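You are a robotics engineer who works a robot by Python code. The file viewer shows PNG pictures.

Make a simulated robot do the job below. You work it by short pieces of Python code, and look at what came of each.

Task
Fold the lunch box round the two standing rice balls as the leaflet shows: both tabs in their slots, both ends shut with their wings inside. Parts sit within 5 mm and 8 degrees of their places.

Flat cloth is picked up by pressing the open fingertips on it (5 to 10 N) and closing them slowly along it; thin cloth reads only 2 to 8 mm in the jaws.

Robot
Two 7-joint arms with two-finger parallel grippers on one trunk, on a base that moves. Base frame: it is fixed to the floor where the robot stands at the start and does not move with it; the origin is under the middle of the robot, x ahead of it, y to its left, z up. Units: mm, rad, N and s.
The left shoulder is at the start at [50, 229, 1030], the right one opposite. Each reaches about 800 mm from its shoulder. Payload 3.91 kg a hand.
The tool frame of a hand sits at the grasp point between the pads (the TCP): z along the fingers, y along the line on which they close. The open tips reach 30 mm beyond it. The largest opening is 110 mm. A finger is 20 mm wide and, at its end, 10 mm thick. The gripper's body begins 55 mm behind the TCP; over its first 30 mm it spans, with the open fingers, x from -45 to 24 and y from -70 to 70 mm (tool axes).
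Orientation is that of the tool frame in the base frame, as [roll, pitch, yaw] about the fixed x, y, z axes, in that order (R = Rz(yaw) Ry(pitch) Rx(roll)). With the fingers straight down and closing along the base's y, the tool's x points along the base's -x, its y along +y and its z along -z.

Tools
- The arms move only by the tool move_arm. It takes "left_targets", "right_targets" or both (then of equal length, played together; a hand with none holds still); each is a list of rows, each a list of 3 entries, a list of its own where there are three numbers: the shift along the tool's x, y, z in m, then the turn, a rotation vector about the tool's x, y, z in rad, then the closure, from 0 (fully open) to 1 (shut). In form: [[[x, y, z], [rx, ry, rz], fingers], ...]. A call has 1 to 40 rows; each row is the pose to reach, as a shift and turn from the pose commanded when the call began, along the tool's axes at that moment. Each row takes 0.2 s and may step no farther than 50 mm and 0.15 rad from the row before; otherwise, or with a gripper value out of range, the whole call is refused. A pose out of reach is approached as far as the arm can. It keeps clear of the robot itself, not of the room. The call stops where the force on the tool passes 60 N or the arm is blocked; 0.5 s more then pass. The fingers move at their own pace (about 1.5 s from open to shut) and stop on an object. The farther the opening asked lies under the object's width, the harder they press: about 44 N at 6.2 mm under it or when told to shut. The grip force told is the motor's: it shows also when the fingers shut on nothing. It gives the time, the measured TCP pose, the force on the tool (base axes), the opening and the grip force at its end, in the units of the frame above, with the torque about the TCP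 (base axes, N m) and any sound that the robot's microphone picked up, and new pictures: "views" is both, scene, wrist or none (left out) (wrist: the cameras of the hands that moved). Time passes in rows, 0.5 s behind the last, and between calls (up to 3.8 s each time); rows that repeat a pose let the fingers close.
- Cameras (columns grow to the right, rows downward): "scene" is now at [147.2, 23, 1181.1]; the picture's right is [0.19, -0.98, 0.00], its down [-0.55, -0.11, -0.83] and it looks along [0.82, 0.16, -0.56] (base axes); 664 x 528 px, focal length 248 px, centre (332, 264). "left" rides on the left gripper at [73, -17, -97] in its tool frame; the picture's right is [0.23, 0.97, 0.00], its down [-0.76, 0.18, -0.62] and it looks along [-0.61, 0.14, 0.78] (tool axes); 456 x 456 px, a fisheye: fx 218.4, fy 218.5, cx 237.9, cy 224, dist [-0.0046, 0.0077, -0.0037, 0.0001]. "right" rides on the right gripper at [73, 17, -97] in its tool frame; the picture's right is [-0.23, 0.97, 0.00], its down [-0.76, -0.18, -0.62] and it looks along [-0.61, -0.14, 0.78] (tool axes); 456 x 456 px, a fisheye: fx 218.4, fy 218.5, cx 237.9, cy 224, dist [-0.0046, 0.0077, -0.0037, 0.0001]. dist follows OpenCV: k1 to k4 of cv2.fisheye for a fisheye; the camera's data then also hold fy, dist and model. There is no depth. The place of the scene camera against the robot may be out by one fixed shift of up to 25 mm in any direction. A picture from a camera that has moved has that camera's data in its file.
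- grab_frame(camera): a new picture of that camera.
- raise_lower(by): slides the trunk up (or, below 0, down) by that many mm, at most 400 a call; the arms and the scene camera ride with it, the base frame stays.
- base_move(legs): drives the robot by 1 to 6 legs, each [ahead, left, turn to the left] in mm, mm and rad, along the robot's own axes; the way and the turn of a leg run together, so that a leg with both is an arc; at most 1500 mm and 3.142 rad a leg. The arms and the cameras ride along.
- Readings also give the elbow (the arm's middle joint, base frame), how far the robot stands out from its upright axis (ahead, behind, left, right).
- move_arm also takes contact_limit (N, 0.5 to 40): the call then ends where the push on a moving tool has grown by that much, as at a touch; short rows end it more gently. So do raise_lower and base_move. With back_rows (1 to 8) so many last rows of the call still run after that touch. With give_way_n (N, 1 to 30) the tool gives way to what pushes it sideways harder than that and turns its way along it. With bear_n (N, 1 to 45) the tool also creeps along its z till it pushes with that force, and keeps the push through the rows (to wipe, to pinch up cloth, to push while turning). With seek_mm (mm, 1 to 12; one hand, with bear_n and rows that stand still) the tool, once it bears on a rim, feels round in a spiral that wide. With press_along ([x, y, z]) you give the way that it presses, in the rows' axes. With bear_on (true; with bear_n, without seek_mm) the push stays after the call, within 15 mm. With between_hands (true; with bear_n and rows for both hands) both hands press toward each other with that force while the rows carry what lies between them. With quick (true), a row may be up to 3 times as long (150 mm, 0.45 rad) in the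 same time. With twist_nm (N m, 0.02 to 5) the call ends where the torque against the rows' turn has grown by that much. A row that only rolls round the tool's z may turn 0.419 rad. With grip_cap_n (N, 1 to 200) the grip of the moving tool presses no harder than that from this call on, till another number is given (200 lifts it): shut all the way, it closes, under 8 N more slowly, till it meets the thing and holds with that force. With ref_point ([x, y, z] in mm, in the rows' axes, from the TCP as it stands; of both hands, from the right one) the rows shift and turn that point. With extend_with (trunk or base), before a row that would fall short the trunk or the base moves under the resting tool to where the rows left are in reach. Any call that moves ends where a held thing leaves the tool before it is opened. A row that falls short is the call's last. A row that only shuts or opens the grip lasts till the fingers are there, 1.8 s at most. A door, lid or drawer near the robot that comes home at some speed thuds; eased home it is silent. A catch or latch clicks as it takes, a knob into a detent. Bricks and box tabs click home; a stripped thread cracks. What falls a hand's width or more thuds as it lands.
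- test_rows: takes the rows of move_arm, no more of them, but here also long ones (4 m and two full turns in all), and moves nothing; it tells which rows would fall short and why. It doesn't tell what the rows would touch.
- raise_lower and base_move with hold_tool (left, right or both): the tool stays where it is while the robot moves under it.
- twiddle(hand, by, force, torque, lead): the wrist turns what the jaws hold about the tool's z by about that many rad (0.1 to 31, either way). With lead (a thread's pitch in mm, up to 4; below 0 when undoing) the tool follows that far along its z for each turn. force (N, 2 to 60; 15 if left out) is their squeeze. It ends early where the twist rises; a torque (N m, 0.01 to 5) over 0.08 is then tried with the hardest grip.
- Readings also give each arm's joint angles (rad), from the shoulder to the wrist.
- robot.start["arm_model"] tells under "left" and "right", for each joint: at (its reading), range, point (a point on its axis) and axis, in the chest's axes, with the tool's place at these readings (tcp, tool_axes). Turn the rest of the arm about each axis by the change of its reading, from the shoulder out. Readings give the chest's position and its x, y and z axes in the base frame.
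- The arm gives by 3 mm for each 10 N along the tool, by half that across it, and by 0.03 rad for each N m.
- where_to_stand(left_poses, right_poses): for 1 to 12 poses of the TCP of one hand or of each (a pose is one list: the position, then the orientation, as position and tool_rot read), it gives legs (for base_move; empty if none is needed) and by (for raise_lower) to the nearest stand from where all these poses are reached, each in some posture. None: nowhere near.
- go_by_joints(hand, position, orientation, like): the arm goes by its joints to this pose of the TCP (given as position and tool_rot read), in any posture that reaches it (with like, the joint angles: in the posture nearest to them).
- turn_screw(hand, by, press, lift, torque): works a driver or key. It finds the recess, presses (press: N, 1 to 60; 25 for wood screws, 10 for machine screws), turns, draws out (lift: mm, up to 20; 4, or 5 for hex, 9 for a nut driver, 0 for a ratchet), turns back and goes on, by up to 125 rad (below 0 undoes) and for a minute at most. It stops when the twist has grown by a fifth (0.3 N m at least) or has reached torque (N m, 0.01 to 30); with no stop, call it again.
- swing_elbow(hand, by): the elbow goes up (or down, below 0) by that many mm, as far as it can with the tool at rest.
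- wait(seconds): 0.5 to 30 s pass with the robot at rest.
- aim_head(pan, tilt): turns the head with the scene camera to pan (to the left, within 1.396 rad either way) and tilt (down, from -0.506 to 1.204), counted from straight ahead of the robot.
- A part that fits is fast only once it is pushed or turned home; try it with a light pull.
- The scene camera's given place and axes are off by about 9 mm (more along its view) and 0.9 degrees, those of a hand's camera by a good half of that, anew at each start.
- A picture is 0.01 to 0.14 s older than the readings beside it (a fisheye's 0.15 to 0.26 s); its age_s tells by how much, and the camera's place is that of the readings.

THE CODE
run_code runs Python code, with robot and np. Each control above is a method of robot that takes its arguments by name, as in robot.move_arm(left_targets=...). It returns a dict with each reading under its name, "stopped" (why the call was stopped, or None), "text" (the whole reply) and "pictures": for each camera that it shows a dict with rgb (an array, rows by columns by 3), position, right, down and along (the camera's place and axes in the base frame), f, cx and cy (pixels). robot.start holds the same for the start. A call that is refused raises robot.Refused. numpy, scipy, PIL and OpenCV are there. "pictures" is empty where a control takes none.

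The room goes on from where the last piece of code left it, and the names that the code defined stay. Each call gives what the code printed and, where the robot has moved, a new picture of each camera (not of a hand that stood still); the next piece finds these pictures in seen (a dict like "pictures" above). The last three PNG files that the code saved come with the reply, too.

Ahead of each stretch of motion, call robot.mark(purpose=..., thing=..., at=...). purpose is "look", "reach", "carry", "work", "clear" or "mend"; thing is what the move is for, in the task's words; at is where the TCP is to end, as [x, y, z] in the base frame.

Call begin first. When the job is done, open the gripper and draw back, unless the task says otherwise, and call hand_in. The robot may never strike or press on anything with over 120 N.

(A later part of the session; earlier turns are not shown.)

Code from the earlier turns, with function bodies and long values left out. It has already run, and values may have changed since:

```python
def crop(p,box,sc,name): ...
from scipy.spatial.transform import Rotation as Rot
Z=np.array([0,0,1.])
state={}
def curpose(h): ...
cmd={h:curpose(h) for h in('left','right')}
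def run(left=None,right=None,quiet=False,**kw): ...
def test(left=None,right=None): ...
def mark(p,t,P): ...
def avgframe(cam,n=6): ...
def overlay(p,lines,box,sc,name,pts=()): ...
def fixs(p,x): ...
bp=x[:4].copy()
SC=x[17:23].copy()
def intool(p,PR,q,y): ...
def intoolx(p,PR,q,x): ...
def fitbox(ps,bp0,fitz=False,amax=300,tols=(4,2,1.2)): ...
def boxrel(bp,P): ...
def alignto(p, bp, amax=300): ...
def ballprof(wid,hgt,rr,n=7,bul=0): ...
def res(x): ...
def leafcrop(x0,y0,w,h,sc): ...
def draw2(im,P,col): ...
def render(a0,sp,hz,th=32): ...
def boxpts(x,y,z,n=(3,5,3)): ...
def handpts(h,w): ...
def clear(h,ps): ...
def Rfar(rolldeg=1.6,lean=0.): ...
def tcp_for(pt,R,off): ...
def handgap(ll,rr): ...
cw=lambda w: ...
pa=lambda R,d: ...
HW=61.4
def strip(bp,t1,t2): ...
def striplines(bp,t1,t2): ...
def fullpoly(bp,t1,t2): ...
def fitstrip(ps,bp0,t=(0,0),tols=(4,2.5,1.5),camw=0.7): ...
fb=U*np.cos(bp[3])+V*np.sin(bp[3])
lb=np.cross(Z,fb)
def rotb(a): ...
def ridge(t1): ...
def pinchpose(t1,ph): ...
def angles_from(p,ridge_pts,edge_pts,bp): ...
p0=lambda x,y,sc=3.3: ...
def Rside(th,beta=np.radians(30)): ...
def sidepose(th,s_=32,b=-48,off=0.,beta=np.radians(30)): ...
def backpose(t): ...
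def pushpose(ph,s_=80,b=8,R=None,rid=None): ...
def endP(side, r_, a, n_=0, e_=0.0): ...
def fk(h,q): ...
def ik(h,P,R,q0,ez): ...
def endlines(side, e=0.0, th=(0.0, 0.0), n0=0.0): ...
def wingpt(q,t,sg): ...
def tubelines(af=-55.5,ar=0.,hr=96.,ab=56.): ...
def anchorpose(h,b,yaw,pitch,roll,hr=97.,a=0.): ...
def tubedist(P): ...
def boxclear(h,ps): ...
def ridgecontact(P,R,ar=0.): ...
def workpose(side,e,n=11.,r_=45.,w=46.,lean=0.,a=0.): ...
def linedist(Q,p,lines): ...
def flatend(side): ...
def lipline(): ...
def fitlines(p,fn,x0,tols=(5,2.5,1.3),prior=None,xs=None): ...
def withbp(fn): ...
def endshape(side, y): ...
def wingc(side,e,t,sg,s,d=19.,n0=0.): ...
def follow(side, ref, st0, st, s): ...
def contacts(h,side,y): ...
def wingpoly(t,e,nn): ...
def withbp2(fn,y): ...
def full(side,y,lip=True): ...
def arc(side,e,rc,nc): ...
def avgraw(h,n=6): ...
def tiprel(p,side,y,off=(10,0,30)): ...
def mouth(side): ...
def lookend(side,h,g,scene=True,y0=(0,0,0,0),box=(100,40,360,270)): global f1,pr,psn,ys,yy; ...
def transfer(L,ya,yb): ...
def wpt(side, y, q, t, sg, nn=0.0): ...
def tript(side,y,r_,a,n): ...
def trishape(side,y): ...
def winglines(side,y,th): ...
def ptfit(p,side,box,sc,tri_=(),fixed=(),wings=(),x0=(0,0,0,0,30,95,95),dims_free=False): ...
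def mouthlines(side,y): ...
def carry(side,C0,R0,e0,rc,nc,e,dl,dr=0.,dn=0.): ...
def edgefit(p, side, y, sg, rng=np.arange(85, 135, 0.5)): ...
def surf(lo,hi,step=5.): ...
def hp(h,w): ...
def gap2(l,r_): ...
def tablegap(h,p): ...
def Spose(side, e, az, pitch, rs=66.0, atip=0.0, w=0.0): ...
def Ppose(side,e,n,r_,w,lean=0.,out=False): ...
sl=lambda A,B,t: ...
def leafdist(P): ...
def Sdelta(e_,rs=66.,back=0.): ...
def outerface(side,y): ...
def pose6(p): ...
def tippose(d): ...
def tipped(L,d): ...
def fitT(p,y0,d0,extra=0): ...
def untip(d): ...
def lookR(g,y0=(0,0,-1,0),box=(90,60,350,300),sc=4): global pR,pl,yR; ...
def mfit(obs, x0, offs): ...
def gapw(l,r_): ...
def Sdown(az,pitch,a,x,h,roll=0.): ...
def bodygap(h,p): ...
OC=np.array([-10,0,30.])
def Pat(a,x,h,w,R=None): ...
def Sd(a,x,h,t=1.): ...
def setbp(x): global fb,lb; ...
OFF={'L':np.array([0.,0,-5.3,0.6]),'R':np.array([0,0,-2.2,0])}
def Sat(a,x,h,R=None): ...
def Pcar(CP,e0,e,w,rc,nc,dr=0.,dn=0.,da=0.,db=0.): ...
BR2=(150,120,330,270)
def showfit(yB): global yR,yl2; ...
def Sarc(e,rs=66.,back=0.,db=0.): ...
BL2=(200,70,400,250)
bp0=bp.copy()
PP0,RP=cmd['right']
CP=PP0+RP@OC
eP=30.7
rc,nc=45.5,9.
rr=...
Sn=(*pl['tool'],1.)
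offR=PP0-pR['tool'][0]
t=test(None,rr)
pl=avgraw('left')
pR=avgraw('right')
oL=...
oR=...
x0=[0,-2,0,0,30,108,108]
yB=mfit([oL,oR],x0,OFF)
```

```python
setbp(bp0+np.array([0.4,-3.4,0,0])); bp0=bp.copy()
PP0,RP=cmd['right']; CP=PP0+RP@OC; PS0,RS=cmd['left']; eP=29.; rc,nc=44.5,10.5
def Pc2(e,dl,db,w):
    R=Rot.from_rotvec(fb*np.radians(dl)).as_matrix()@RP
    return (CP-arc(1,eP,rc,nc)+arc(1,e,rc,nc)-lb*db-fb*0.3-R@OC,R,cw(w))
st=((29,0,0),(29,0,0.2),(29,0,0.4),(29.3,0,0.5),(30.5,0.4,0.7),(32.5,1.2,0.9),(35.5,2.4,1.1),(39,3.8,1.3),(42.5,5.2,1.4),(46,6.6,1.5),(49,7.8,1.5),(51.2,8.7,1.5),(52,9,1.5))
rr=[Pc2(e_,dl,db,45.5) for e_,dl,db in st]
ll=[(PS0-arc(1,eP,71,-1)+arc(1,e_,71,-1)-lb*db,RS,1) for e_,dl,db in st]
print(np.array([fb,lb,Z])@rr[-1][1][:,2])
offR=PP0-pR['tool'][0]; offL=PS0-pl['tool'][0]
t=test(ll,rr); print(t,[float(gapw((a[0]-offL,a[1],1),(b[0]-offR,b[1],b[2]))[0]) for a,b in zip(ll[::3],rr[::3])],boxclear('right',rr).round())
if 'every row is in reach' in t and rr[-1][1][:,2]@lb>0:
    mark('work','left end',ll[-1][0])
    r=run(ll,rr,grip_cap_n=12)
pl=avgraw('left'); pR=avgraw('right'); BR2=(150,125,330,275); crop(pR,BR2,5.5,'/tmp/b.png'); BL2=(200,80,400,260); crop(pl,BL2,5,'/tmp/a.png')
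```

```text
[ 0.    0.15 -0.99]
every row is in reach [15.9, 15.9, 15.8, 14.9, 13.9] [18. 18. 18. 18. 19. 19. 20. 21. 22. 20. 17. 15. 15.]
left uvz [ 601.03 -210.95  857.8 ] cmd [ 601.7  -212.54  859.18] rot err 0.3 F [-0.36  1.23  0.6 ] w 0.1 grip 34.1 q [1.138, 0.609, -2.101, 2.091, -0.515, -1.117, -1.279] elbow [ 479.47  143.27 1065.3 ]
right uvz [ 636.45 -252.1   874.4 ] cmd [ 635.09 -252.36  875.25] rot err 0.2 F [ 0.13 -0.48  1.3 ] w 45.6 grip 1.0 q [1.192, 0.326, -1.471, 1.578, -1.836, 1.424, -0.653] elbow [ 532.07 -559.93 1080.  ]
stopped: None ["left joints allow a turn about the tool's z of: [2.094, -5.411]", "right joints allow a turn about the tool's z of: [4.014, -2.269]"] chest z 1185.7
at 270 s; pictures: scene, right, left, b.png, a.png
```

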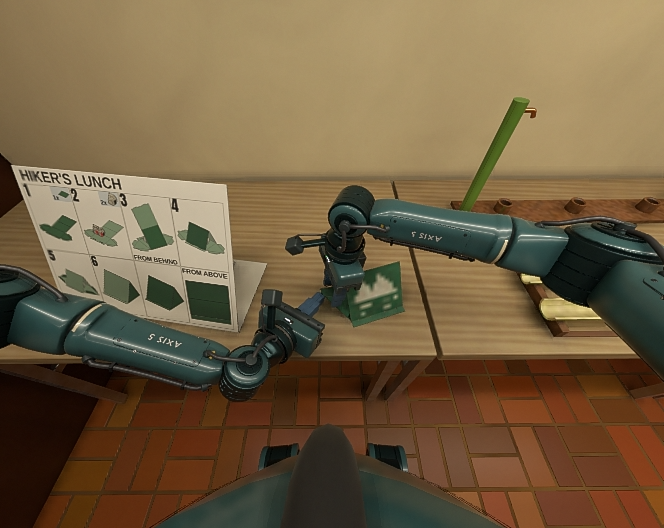

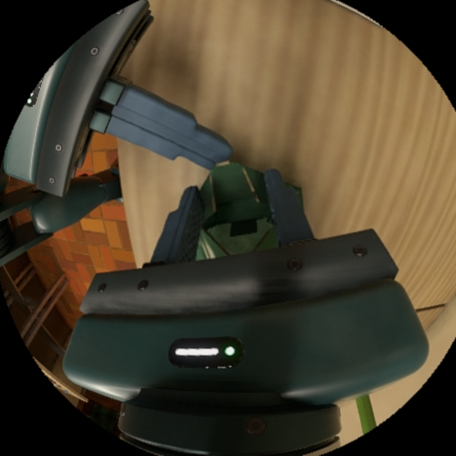

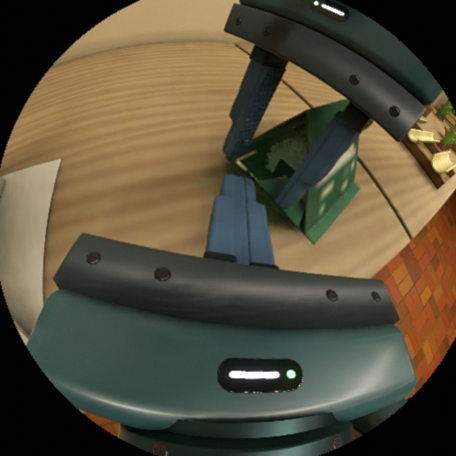

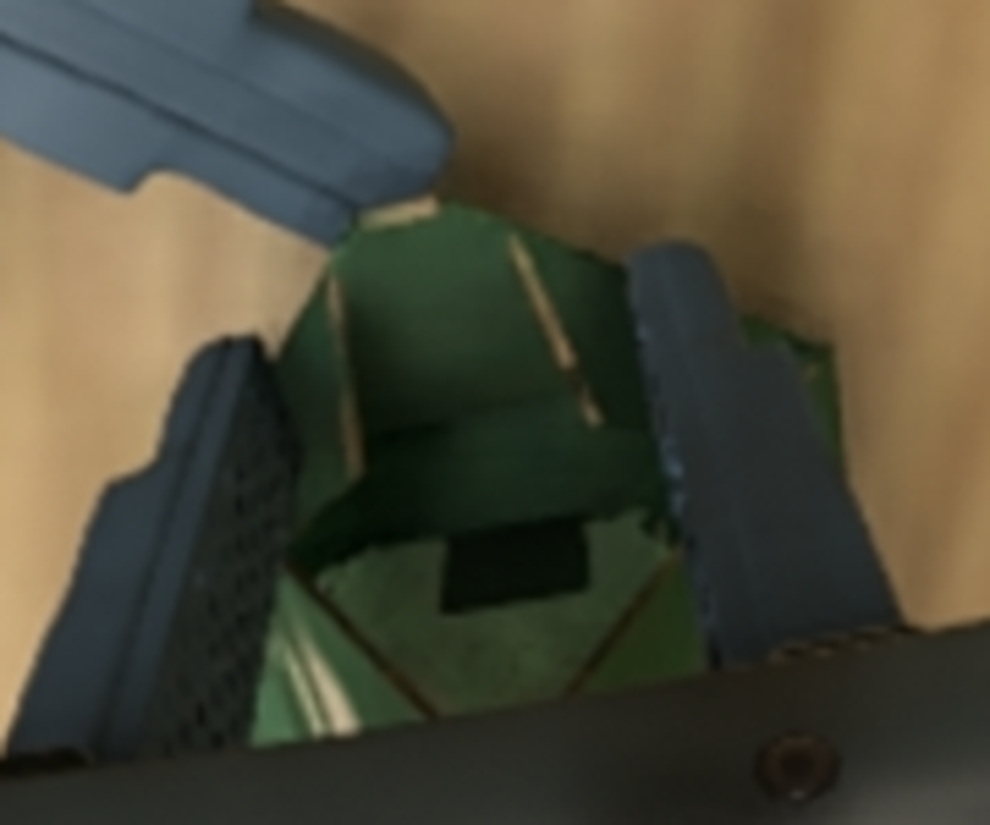

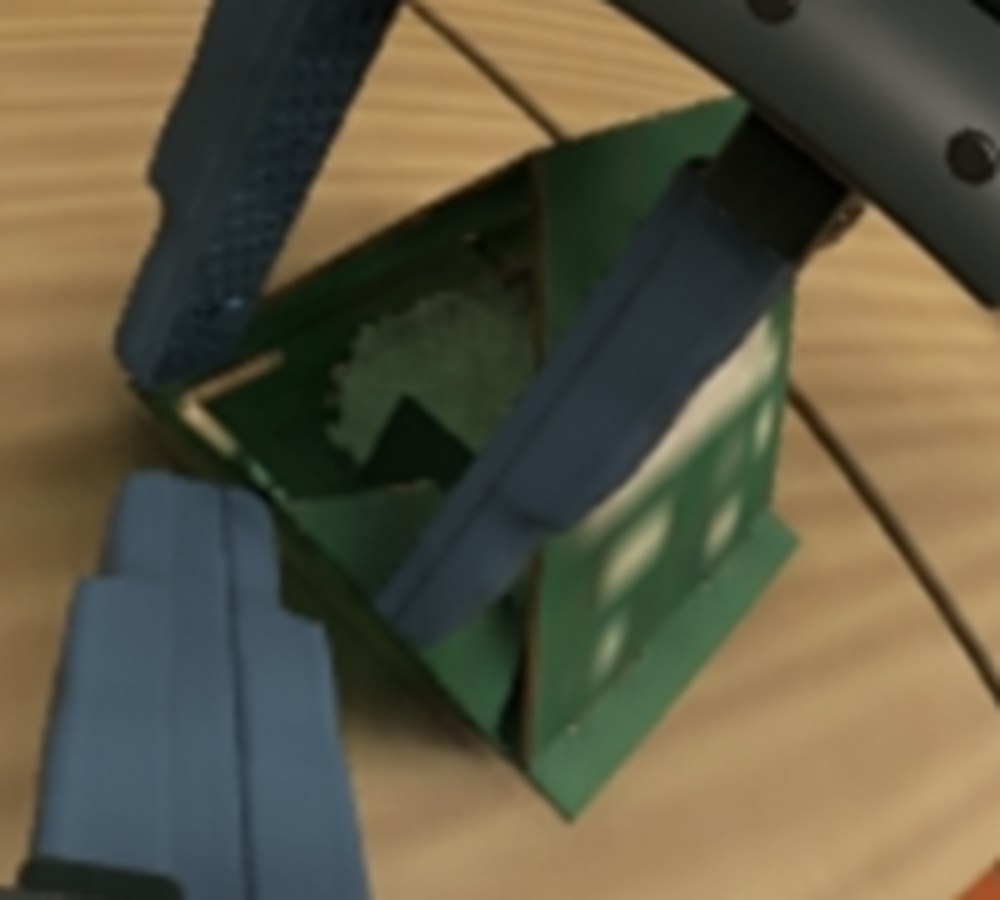

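```python
oL=(pl,'L',BL2,5,[('f',(-69.5,61.4,-1),(571,820)),('f',(-69.5,-61.4,-1),(801,541)),('f',(0,61.4,95),(535,155)),('t',(84.7,4.4),(190,402)),('t',(84.7,-4.4),(238,445)),('w',(-1,(10.3,74.6)),(292,500)),('w',(-1,(39.3,63.4)),(432,484)),('w',(1,(39.3,63.4)),(283,357))])
oR=(pR,'R',BR2,5.5,[('t',(84.7,-4.4),(362,228)),('t',(84.7,4.4),(438,212)),('w',(1,(39.3,63.4)),(597,425)),('w',(-1,(39.3,63.4)),(357,477)),('w',(1,(10.3,74.6)),(512,235)),('w',(-1,(10.3,74.6)),(333,278)),('f',(56.3,61.4,-1),(832,345))])
x0=[0,-2,0,0,50,112,112]
a1=mfit([oL],x0,OFF); a2=mfit([oR],x0,OFF); yB=mfit([oL,oR],x0,OFF); showfit(yB)
crop(avgraw('left',12),(235,125,325,240),9,'/tmp/c.png')
```

```text
[  0.94  -1.57  -0.02  -0.51  52.37 110.46 116.26] res [0.6, -0.4, 0.4, 0.4, -0.7, -0.4, 0.5, -0.4, 0.7, 0.1, -1.3, 0.7, -0.0, 0.1, -0.2, 0.1, -0.0]
[  0.61  -0.46  -0.05  -0.03  52.29 110.14 116.27] res [-0.4, 1.1, 0.7, 0.6, 0.0, -0.1, -0.1, -0.1, -0.4, -0.7, -0.2, -1.3, 0.8, 0.4, -0.1]
[  0.48   0.01   0.55  -0.11  52.8  110.43 116.47] res [0.5, 0.4, 0.1, 0.2, -1.2, -0.3, 0.2, -0.1, 0.6, 0.5, -1.3, 1.2, -0.1, 0.5, -0.7, 0.5, -0.3, 1.7, 0.9, 1.2, 0.2, 0.2, 0.1, 0.2, -0.1, -0.3, -0.2, -0.8, 1.0, 0.2, 1.1]
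P {'a': -0.7, 'x': 18.1, 'h': 42.6, 'r': 44.9, 'n': 11.4, 'lean': -8.8, 'yaxis': [0.1, -0.0]} 
S {'a': -0.3, 'x': 50.6, 'h': 55.8, 'r': 75.0, 'n': -6.6, 'lean': 43.8, 'yaxis': [38.0, 0.2]}
at 270 s; pictures: b.png, a.png, c.png
```

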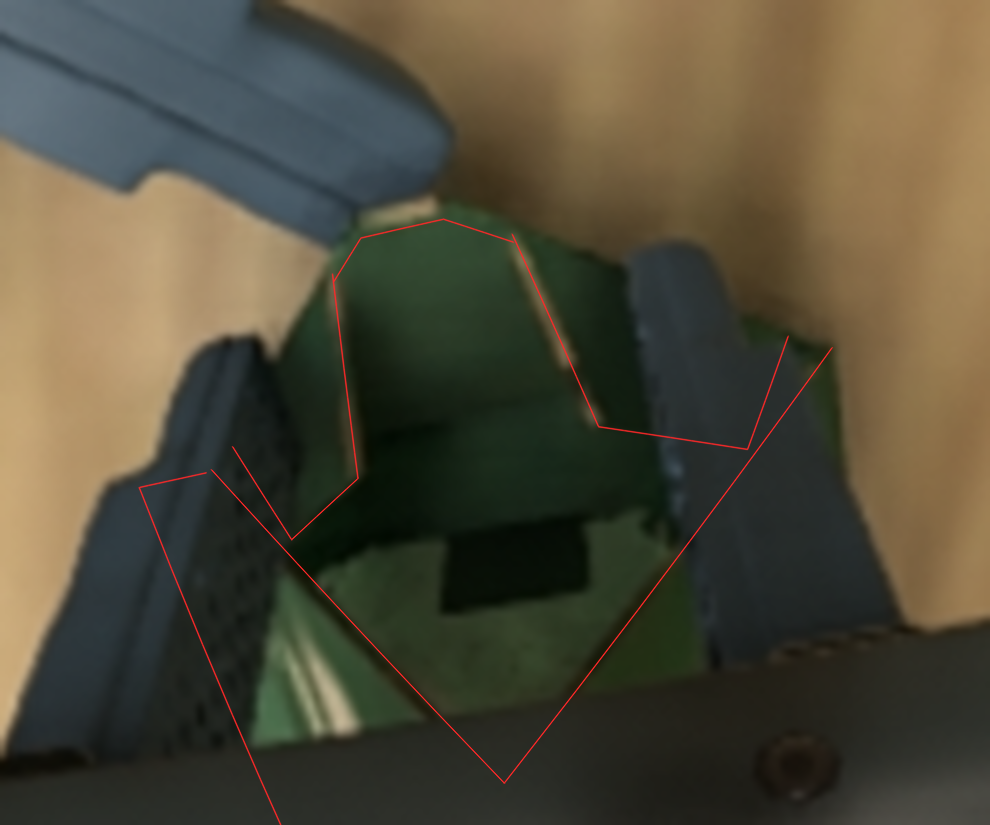

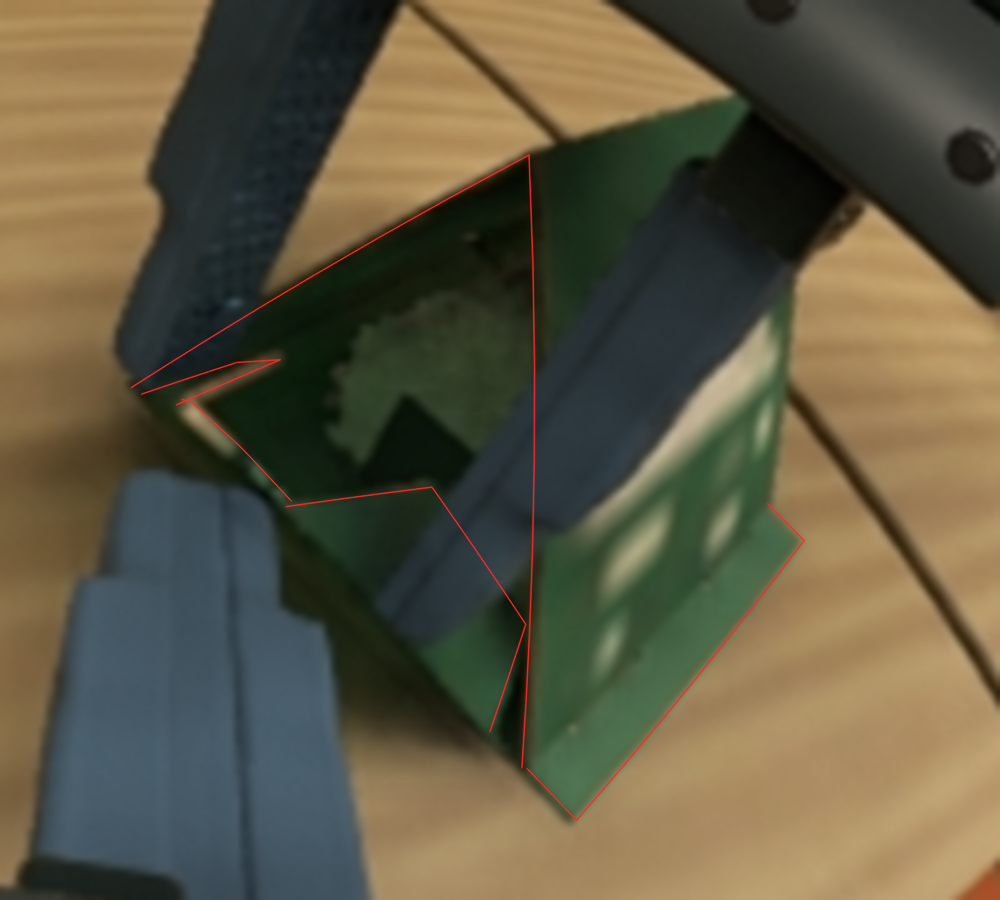

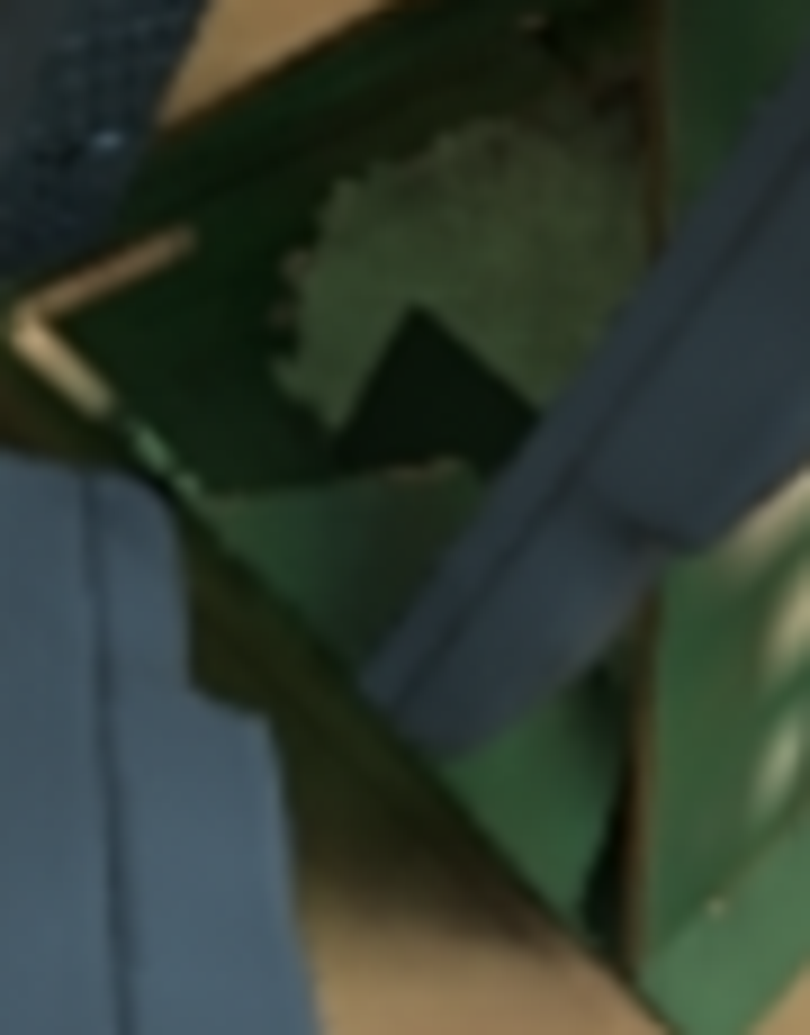

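```python
setbp(bp0+np.array([0.6,-0.4,0,np.radians(-0.15)])); bp0=bp.copy(); print(bp,np.degrees(bp[3]))
PP0,R0_=cmd['right']; CP=PP0+R0_@OC; cur=np.array([-0.7,18.4,42.6]); RP=Ppose(1,0,0,48,100,0,True)[1]
rr=[(PP0,R0_,cw(66)),Pat(-0.6,18,48,66,R0_),Pat(-0.4,13,59,66,sl(R0_,RP,0.12)),Pat(-0.2,-2,69,63,sl(R0_,RP,0.35)),Pat(0,-25,72,58,sl(R0_,RP,0.6)),Pat(0,-49,71,52,sl(R0_,RP,0.85)),Pat(0,-66,69,46,RP),Pat(0,-71.4,68,46,RP)]
Sn=(*pl['tool'],1.); offR=PP0-pR['tool'][0]
t=test(None,rr); print(t,[float(gapw(Sn,(b[0]-offR,b[1],b[2]))[0]) for b in rr],boxclear('right',rr).round())
if 'every row is in reach' in t:
    mark('reach','lunch box roof',rr[-1][0])
    r=run(None,rr,grip_cap_n=200)
pl=avgraw('left',10); pR=avgraw('right',10); BR2=(120,30,320,230); crop(pR,BR2,5,'/tmp/b.png'); crop(pl,BL2,5,'/tmp/a.png')
psn=fixs(avgframe('scene',8),SC); crop(psn,(300,230,420,340),8,'/tmp/c.png')
```

```text
[ 663.29 -333.29  802.4     0.32] 18.316313151689886
every row is in reach [22.8, 23.0, 26.8, 39.8, 57.5, 76.6, 84.0, 87.2] [18. 19. 16. 11. 11.  8.  4.  3.]
right uvz [ 662.28 -334.18  898.7 ] cmd [ 662.53 -332.9   899.47] rot err 0.4 F [-0.26  0.43  0.6 ] w 45.8 grip 0.0 q [1.276, 0.469, -1.487, 1.628, -1.831, 1.534, -0.728] elbow [ 524.53 -601.7  1103.1 ]
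stopped: None ["right joints allow a turn about the tool's z of: [4.014, -2.269]"] chest z 1185.7
at 273 s; pictures: scene, right, b.png, a.png, c.png
```

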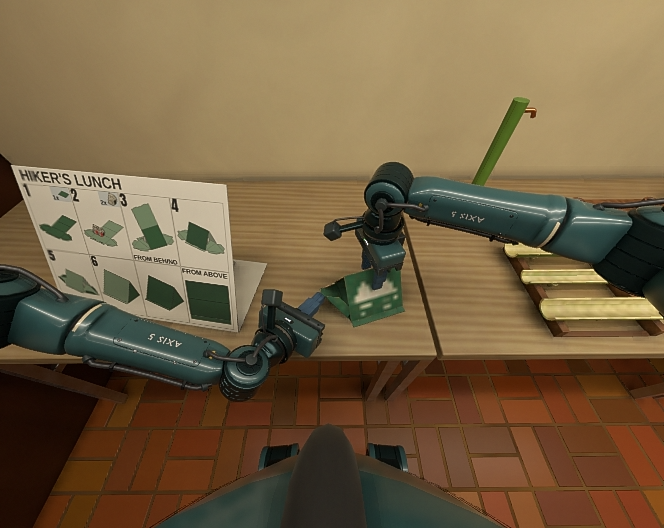

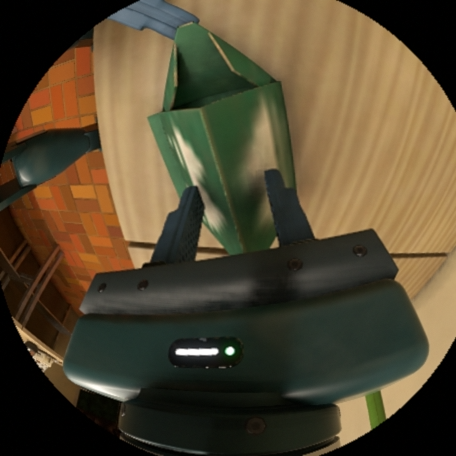

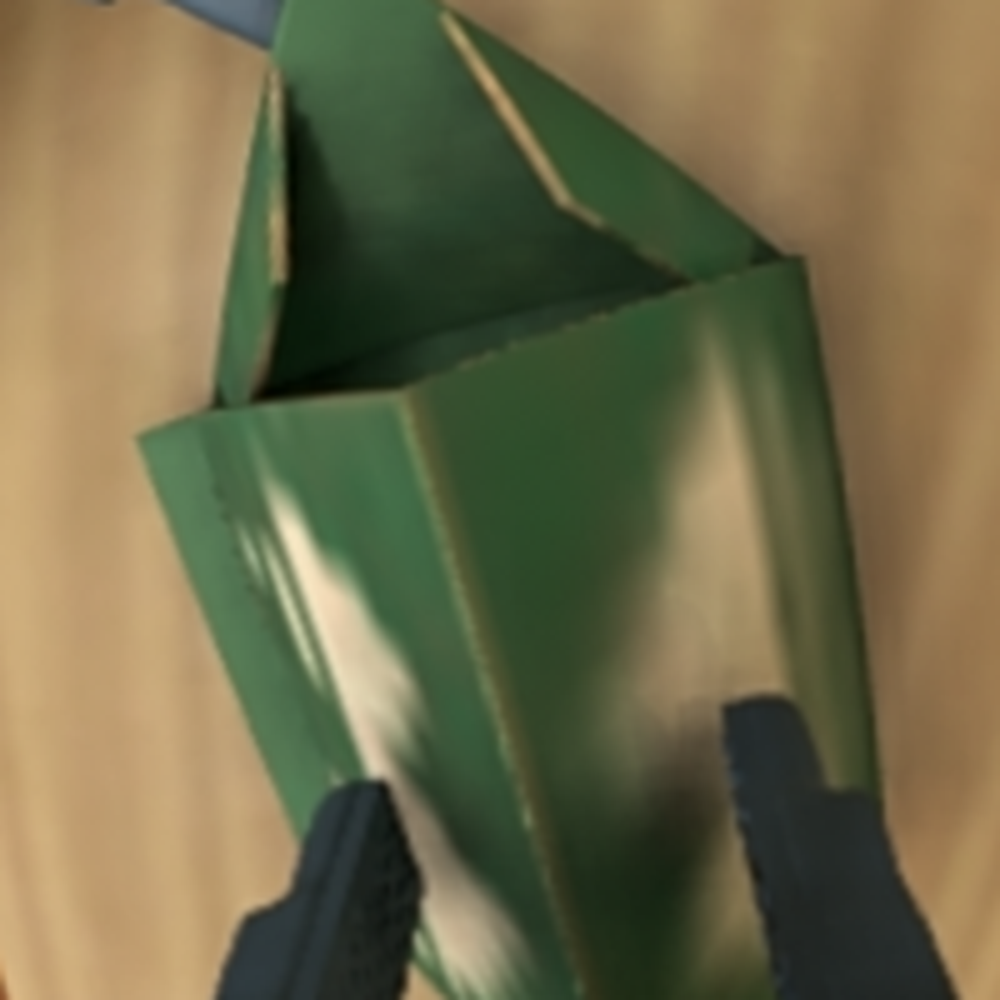

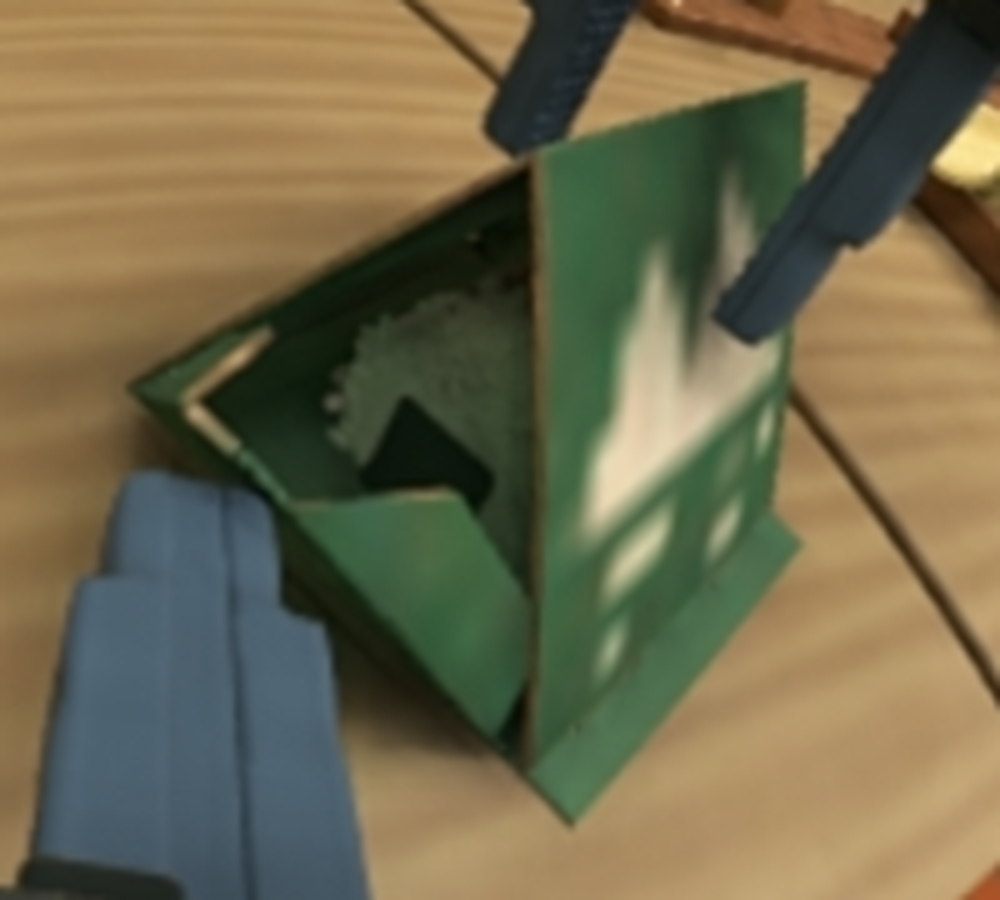

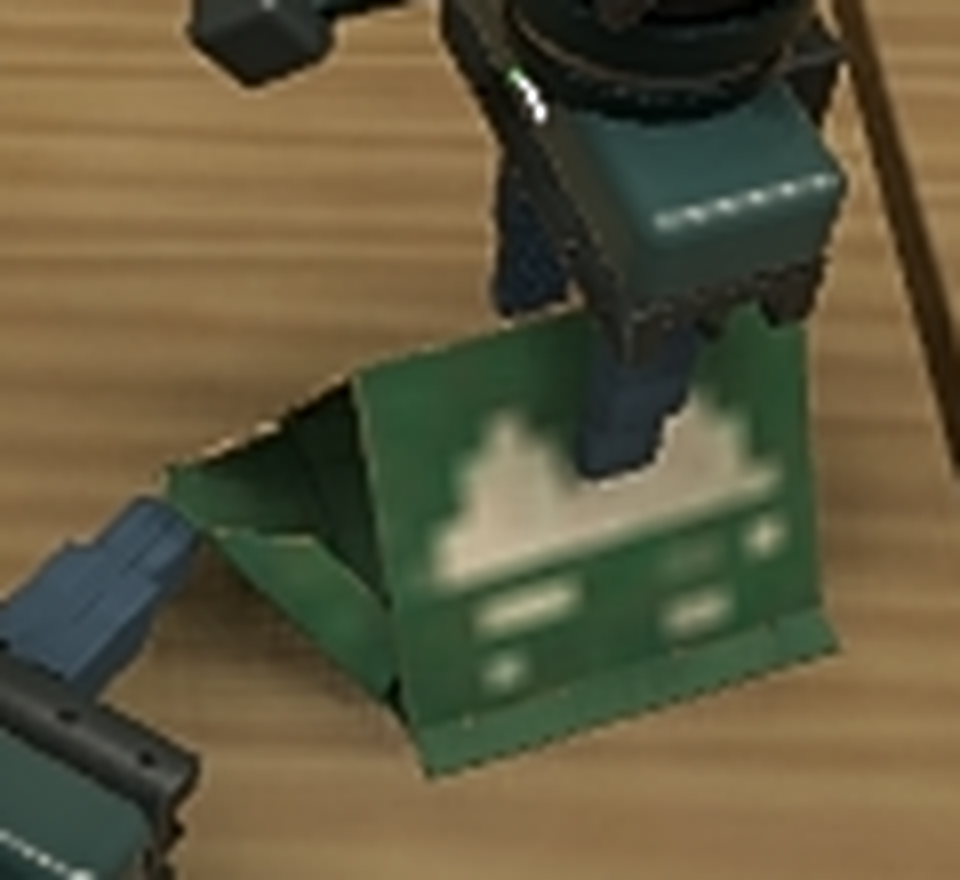

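```python
PP0,RP=cmd['right']
mark('work','lunch box roof',PP0)
r=run(None,[(PP0,RP,cw(26))]*2,grip_cap_n=10)
r=run(None,[(PP0-Z*d,RP,cw(26)) for d in (1,1.5,1.5,1.5)],bear_n=8,bear_on=True)
PS0,RS=cmd['left']; eP=52.; es=(54,58,63,68,73,78,82,85.5,88.5,90.5)
ll=[(PS0-arc(1,eP,70,-1)+arc(1,e_,70-min(3,0.5*(i+1)),-1)+fb*min(1.5,0.3*(i+1)),RS,1) for i,e_ in enumerate(es)]
offL=PS0-pl['tool'][0]
t=test(ll); print(t,[float(gapw((a[0]-offL,a[1],1),(*curpose('right'),cw(36)))[0]) for a in ll[::3]],boxclear('left',ll).round())
if 'every row is in reach' in t and state['right_ft_force'][2]>4:
    mark('work','left end',ll[-1][0])
    r=run(ll,None,contact_limit=6); print(r.get('heard'),state['right_ft_force'])
pl=avgraw('left',10); pR=avgraw('right',10); BR2=(130,40,310,160); crop(pR,BR2,5.5,'/tmp/b.png'); BL2=(170,110,370,300); crop(pl,BL2,5,'/tmp/a.png')
psn=fixs(avgframe('scene',8),SC); crop(psn,(300,230,420,340),8,'/tmp/c.png')
```

```text
right uvz [ 662.37 -334.22  898.8 ] cmd [ 662.53 -332.9   899.47] rot err 0.4 F [-0.26 -0.11  0.5 ] w 35.7 grip 10.7 q [1.278, 0.471, -1.487, 1.628, -1.831, 1.534, -0.728] elbow [ 524.53 -601.7  1103.1 ]
stopped: None ["right joints allow a turn about the tool's z of: [4.014, -2.269]"] chest z 1185.7
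right uvz [ 662.37 -334.22  898.7 ] cmd [ 662.37 -334.22  898.7 ] rot err 0.0 F [-1.42 -1.36  6.9 ] w 35.4 grip 10.0 q [1.276, 0.469, -1.487, 1.625, -1.831, 1.534, -0.73] elbow [ 524.53 -601.7  1103.1 ]
stopped: None ["right joints allow a turn about the tool's z of: [4.014, -2.269]"] chest z 1185.7
every row is in reach [84.7, 71.9, 61.0, 53.6] [40. 36. 31. 25. 19. 14.  9.  5.  1. -1.]
left uvz [ 617.96 -252.61  871.3 ] cmd [ 616.78 -253.33  871.64] rot err 0.2 F [-0.36  0.69  0.  ] w 0.1 grip 33.8 q [1.15, 0.483, -2.035, 2.026, -0.396, -1.141, -1.33] elbow [ 502.14  105.3  1062.3 ]
stopped: None ["left joints allow a turn about the tool's z of: [2.269, -4.538]"] chest z 1185.7
None [-0.4, -1.5, 8.0]
at 278 s; pictures: scene, right, left, b.png, a.png, c.png
```

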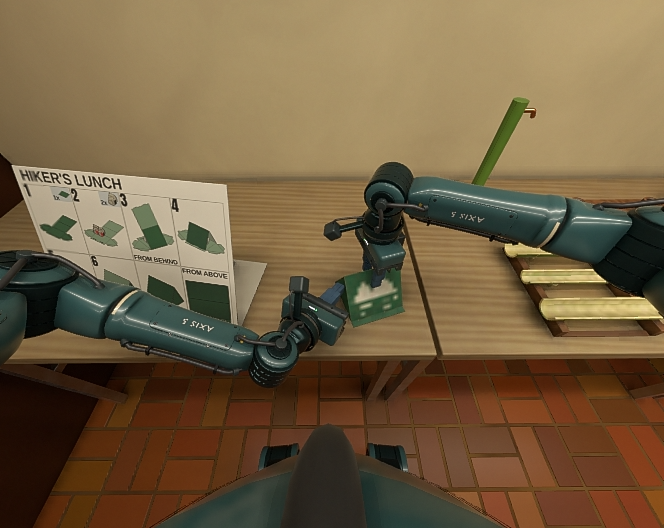

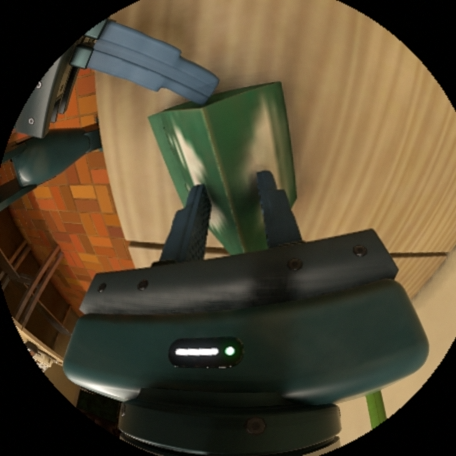

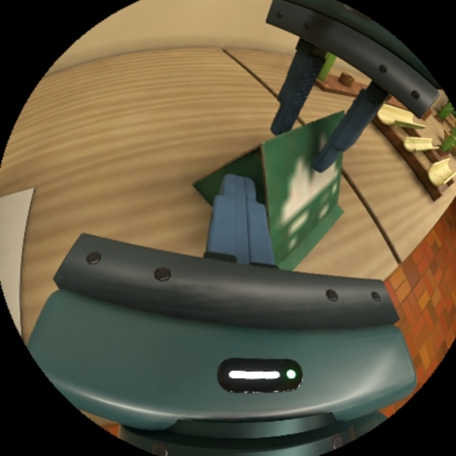

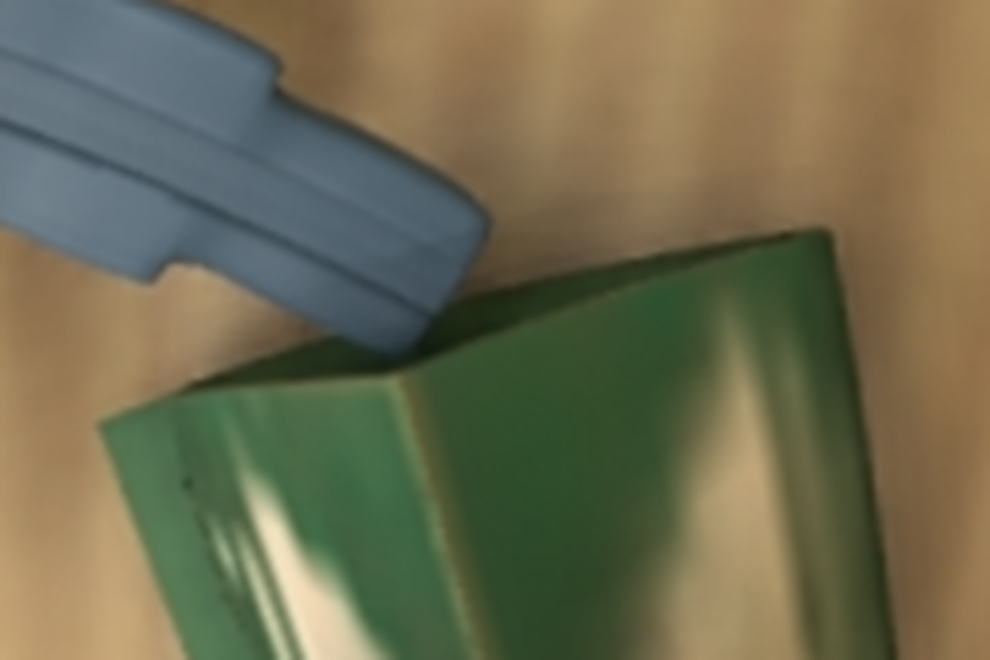

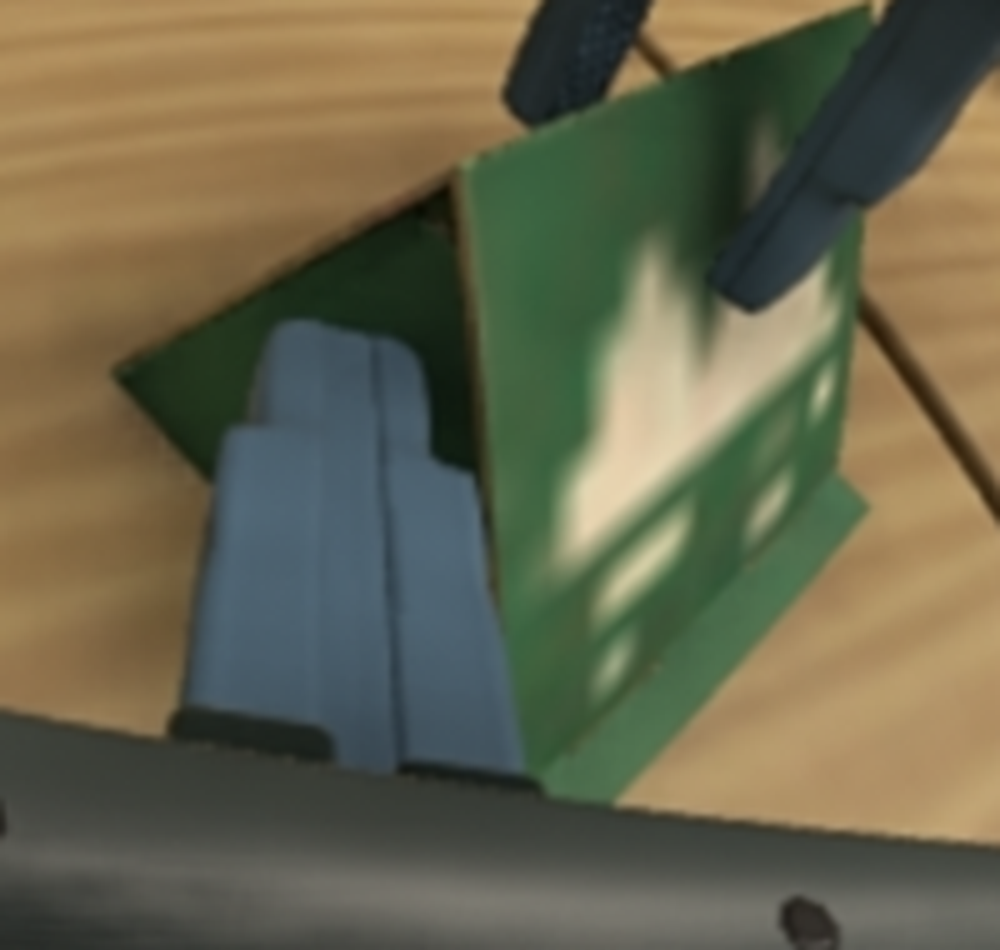

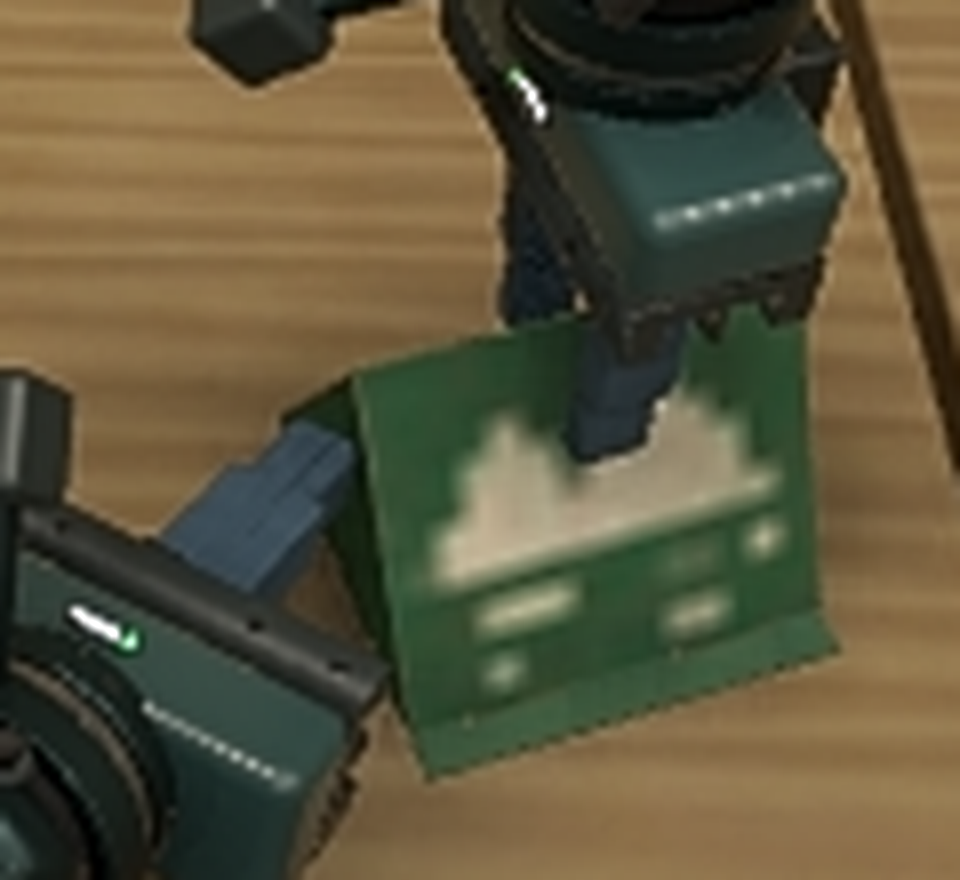

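```python
pl=avgraw('left',16); pR=avgraw('right',16)
BL3=(225,130,285,190); crop(pl,BL3,16,'/tmp/a.png')
g=np.clip((pl['rgb'].astype(float)/255)**0.55*255,0,255).astype(np.uint8); q=dict(pl); q['rgb']=g
crop(q,BL3,16,'/tmp/a.png')
oL=(pl,'L',BL2,5,[('f',(-69.5,-61.4,-1),(869,508)),('f',(0,61.4,96),(462,165)),('f',(0,-61.4,96),(868,5)),('f',(56.3,61.4,-1),(112,372))])
oR=(pR,'R',BR2,5.5,[('f',(-69.5,61.4,-1),(98,426)),('f',(56.3,61.4,-1),(833,230)),('f',(0,61.4,96),(398,372))])
yB=mfit([oL,oR],[0,0,0,0,90,90,90],OFF)
for key,p,o_ in (('L',pl,oL),('R',pR,oR)):
    y=mfit([o_],[0,0,0,0,90,90,90],{key:OFF[key]}); y[:4]+=OFF[key]
    if key=='L': yLc=y.copy()
    else: yRc=y.copy()
print(tiprel(pl,1,yLc,(9,0,30)),tiprel(pl,1,yLc,(9,9,30)),tiprel(pl,1,yLc,(9,-9,30)))
L=mouthlines(1,yLc)
for e_ in (84,90,96):
    y=yLc.copy(); y[4]=e_; L+=[[tript(1,y,84.7,a,-1) for a in (-4.4,4.4)]]
overlay(q,L,BL3,16,'/tmp/b.png');
```

```text
[-0.29 -0.55 -0.25 -0.64 90.01 90.01 90.01] res [-0.3, 0.5, -2.8, -0.3, -0.5, -1.4, -0.3, -0.9, -0.2, -0.6, -0.5, 0.8, -1.9, 2.3, -0.5]
[-0.91 -1.34 -0.03 -0.17 90.01 90.01 90.01] res [0.3, 0.1, -0.4, 0.5, 0.1, -1.4, 0.5, -0.2, -0.1]
[ 1.06  0.5  -0.01 -0.   90.01 90.01 90.01] res [0.6, -0.7, 0.4, -0.6, -0.4, 0.7, -0.0]
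{'a': 2.5, 'x': 7.0, 'h': 68.0, 'r': 68.0, 'n': -7.0, 'lean': 43.7, 'yaxis': [38.1, 0.1]} {'a': -4.2, 'x': 1.0, 'h': 67.9, 'r': 67.9, 'n': -1.0, 'lean': 43.7, 'yaxis': [38.1, 0.1]} {'a': 9.2, 'x': 13.0, 'h': 68.0, 'r': 68.0, 'n': -13.0, 'lean': 43.7, 'yaxis': [38.1, 0.1]}
at 278 s; pictures: a.png, b.png
```

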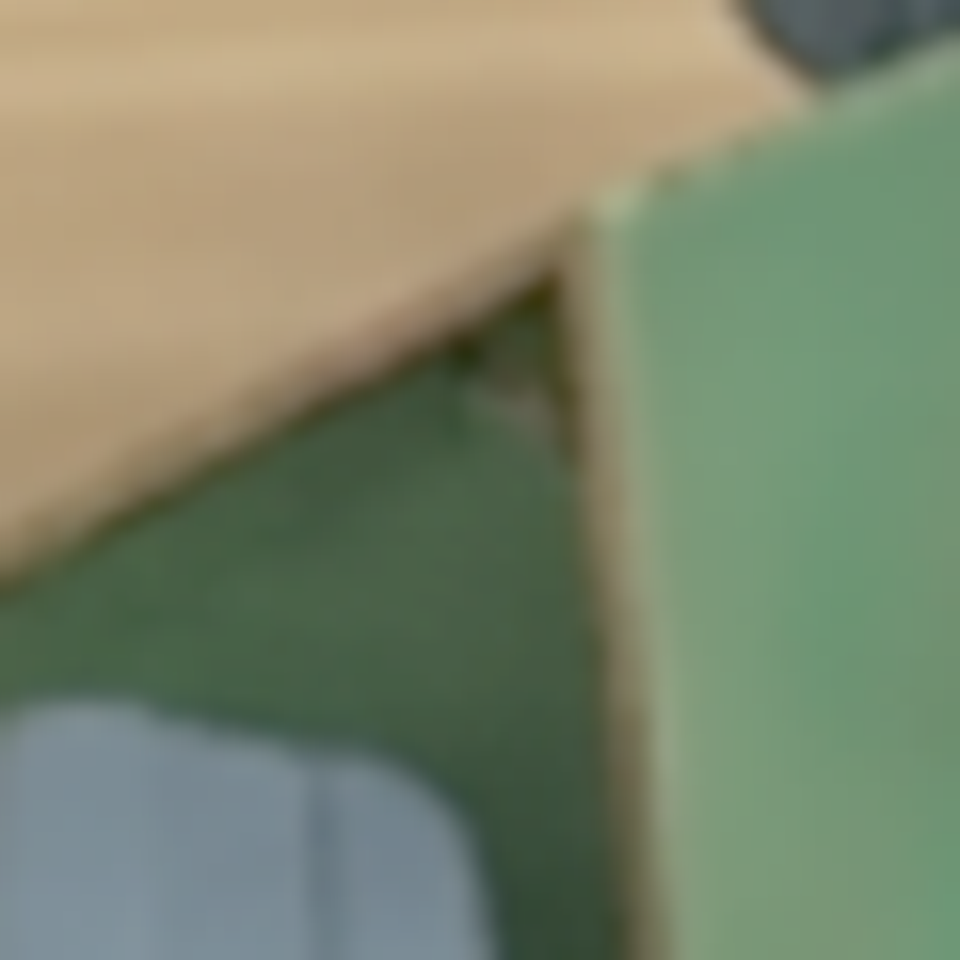

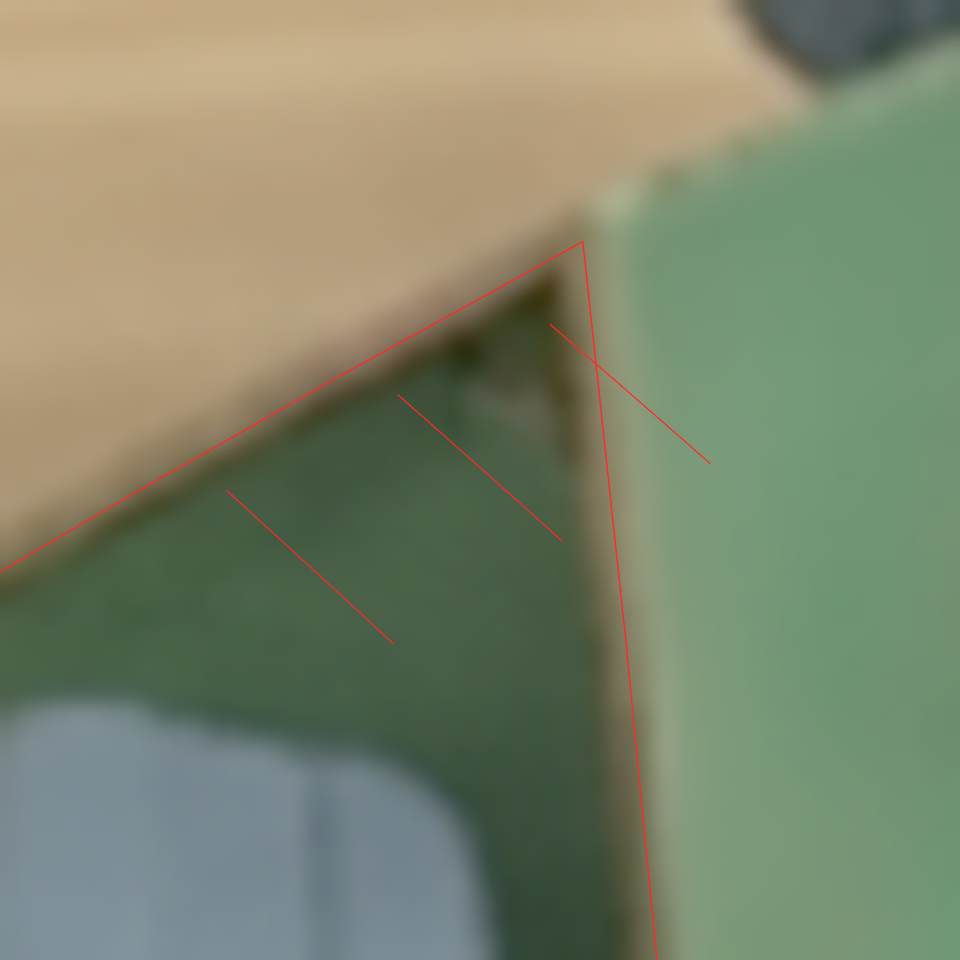

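```python
PS0,RS=cmd['left']
ll=[(PS0+lb*d-fb*d*0.45+Z*d*0.3,RS,1) for d in (1.5,6,15,27,37,42)]
t=test(ll); print(t,clear('left',ll).round())
if 'every row is in reach' in t:
    mark('clear','left end',ll[-1][0])
    r=run(ll,None); print(r.get('heard'))
pl=avgraw('left',16); pR=avgraw('right',16); crop(pR,BR2,5.5,'/tmp/b.png')
q=dict(pl); q['rgb']=np.clip((pl['rgb'].astype(float)/255)**0.65*255,0,255).astype(np.uint8)
BL2=(195,105,355,265); crop(q,BL2,6,'/tmp/a.png')
psn=fixs(avgframe('scene',8),SC); crop(psn,(300,230,420,340),8,'/tmp/c.png')
```

```text
every row is in reach [94. 92. 89. 86. 83. 82.]
left uvz [ 585.56 -219.4   885.1 ] cmd [ 585.64 -219.4   884.24] rot err 0.2 F [ 0.02 -0.22 -0.4 ] w 0.1 grip 34.1 q [1.161, 0.604, -2.089, 2.192, -0.459, -1.196, -1.339] elbow [ 483.62  139.94 1068.4 ]
stopped: None ["left joints allow a turn about the tool's z of: [2.094, -5.236]"] chest z 1185.9
None
at 280 s; pictures: scene, left, b.png, a.png, c.png
```

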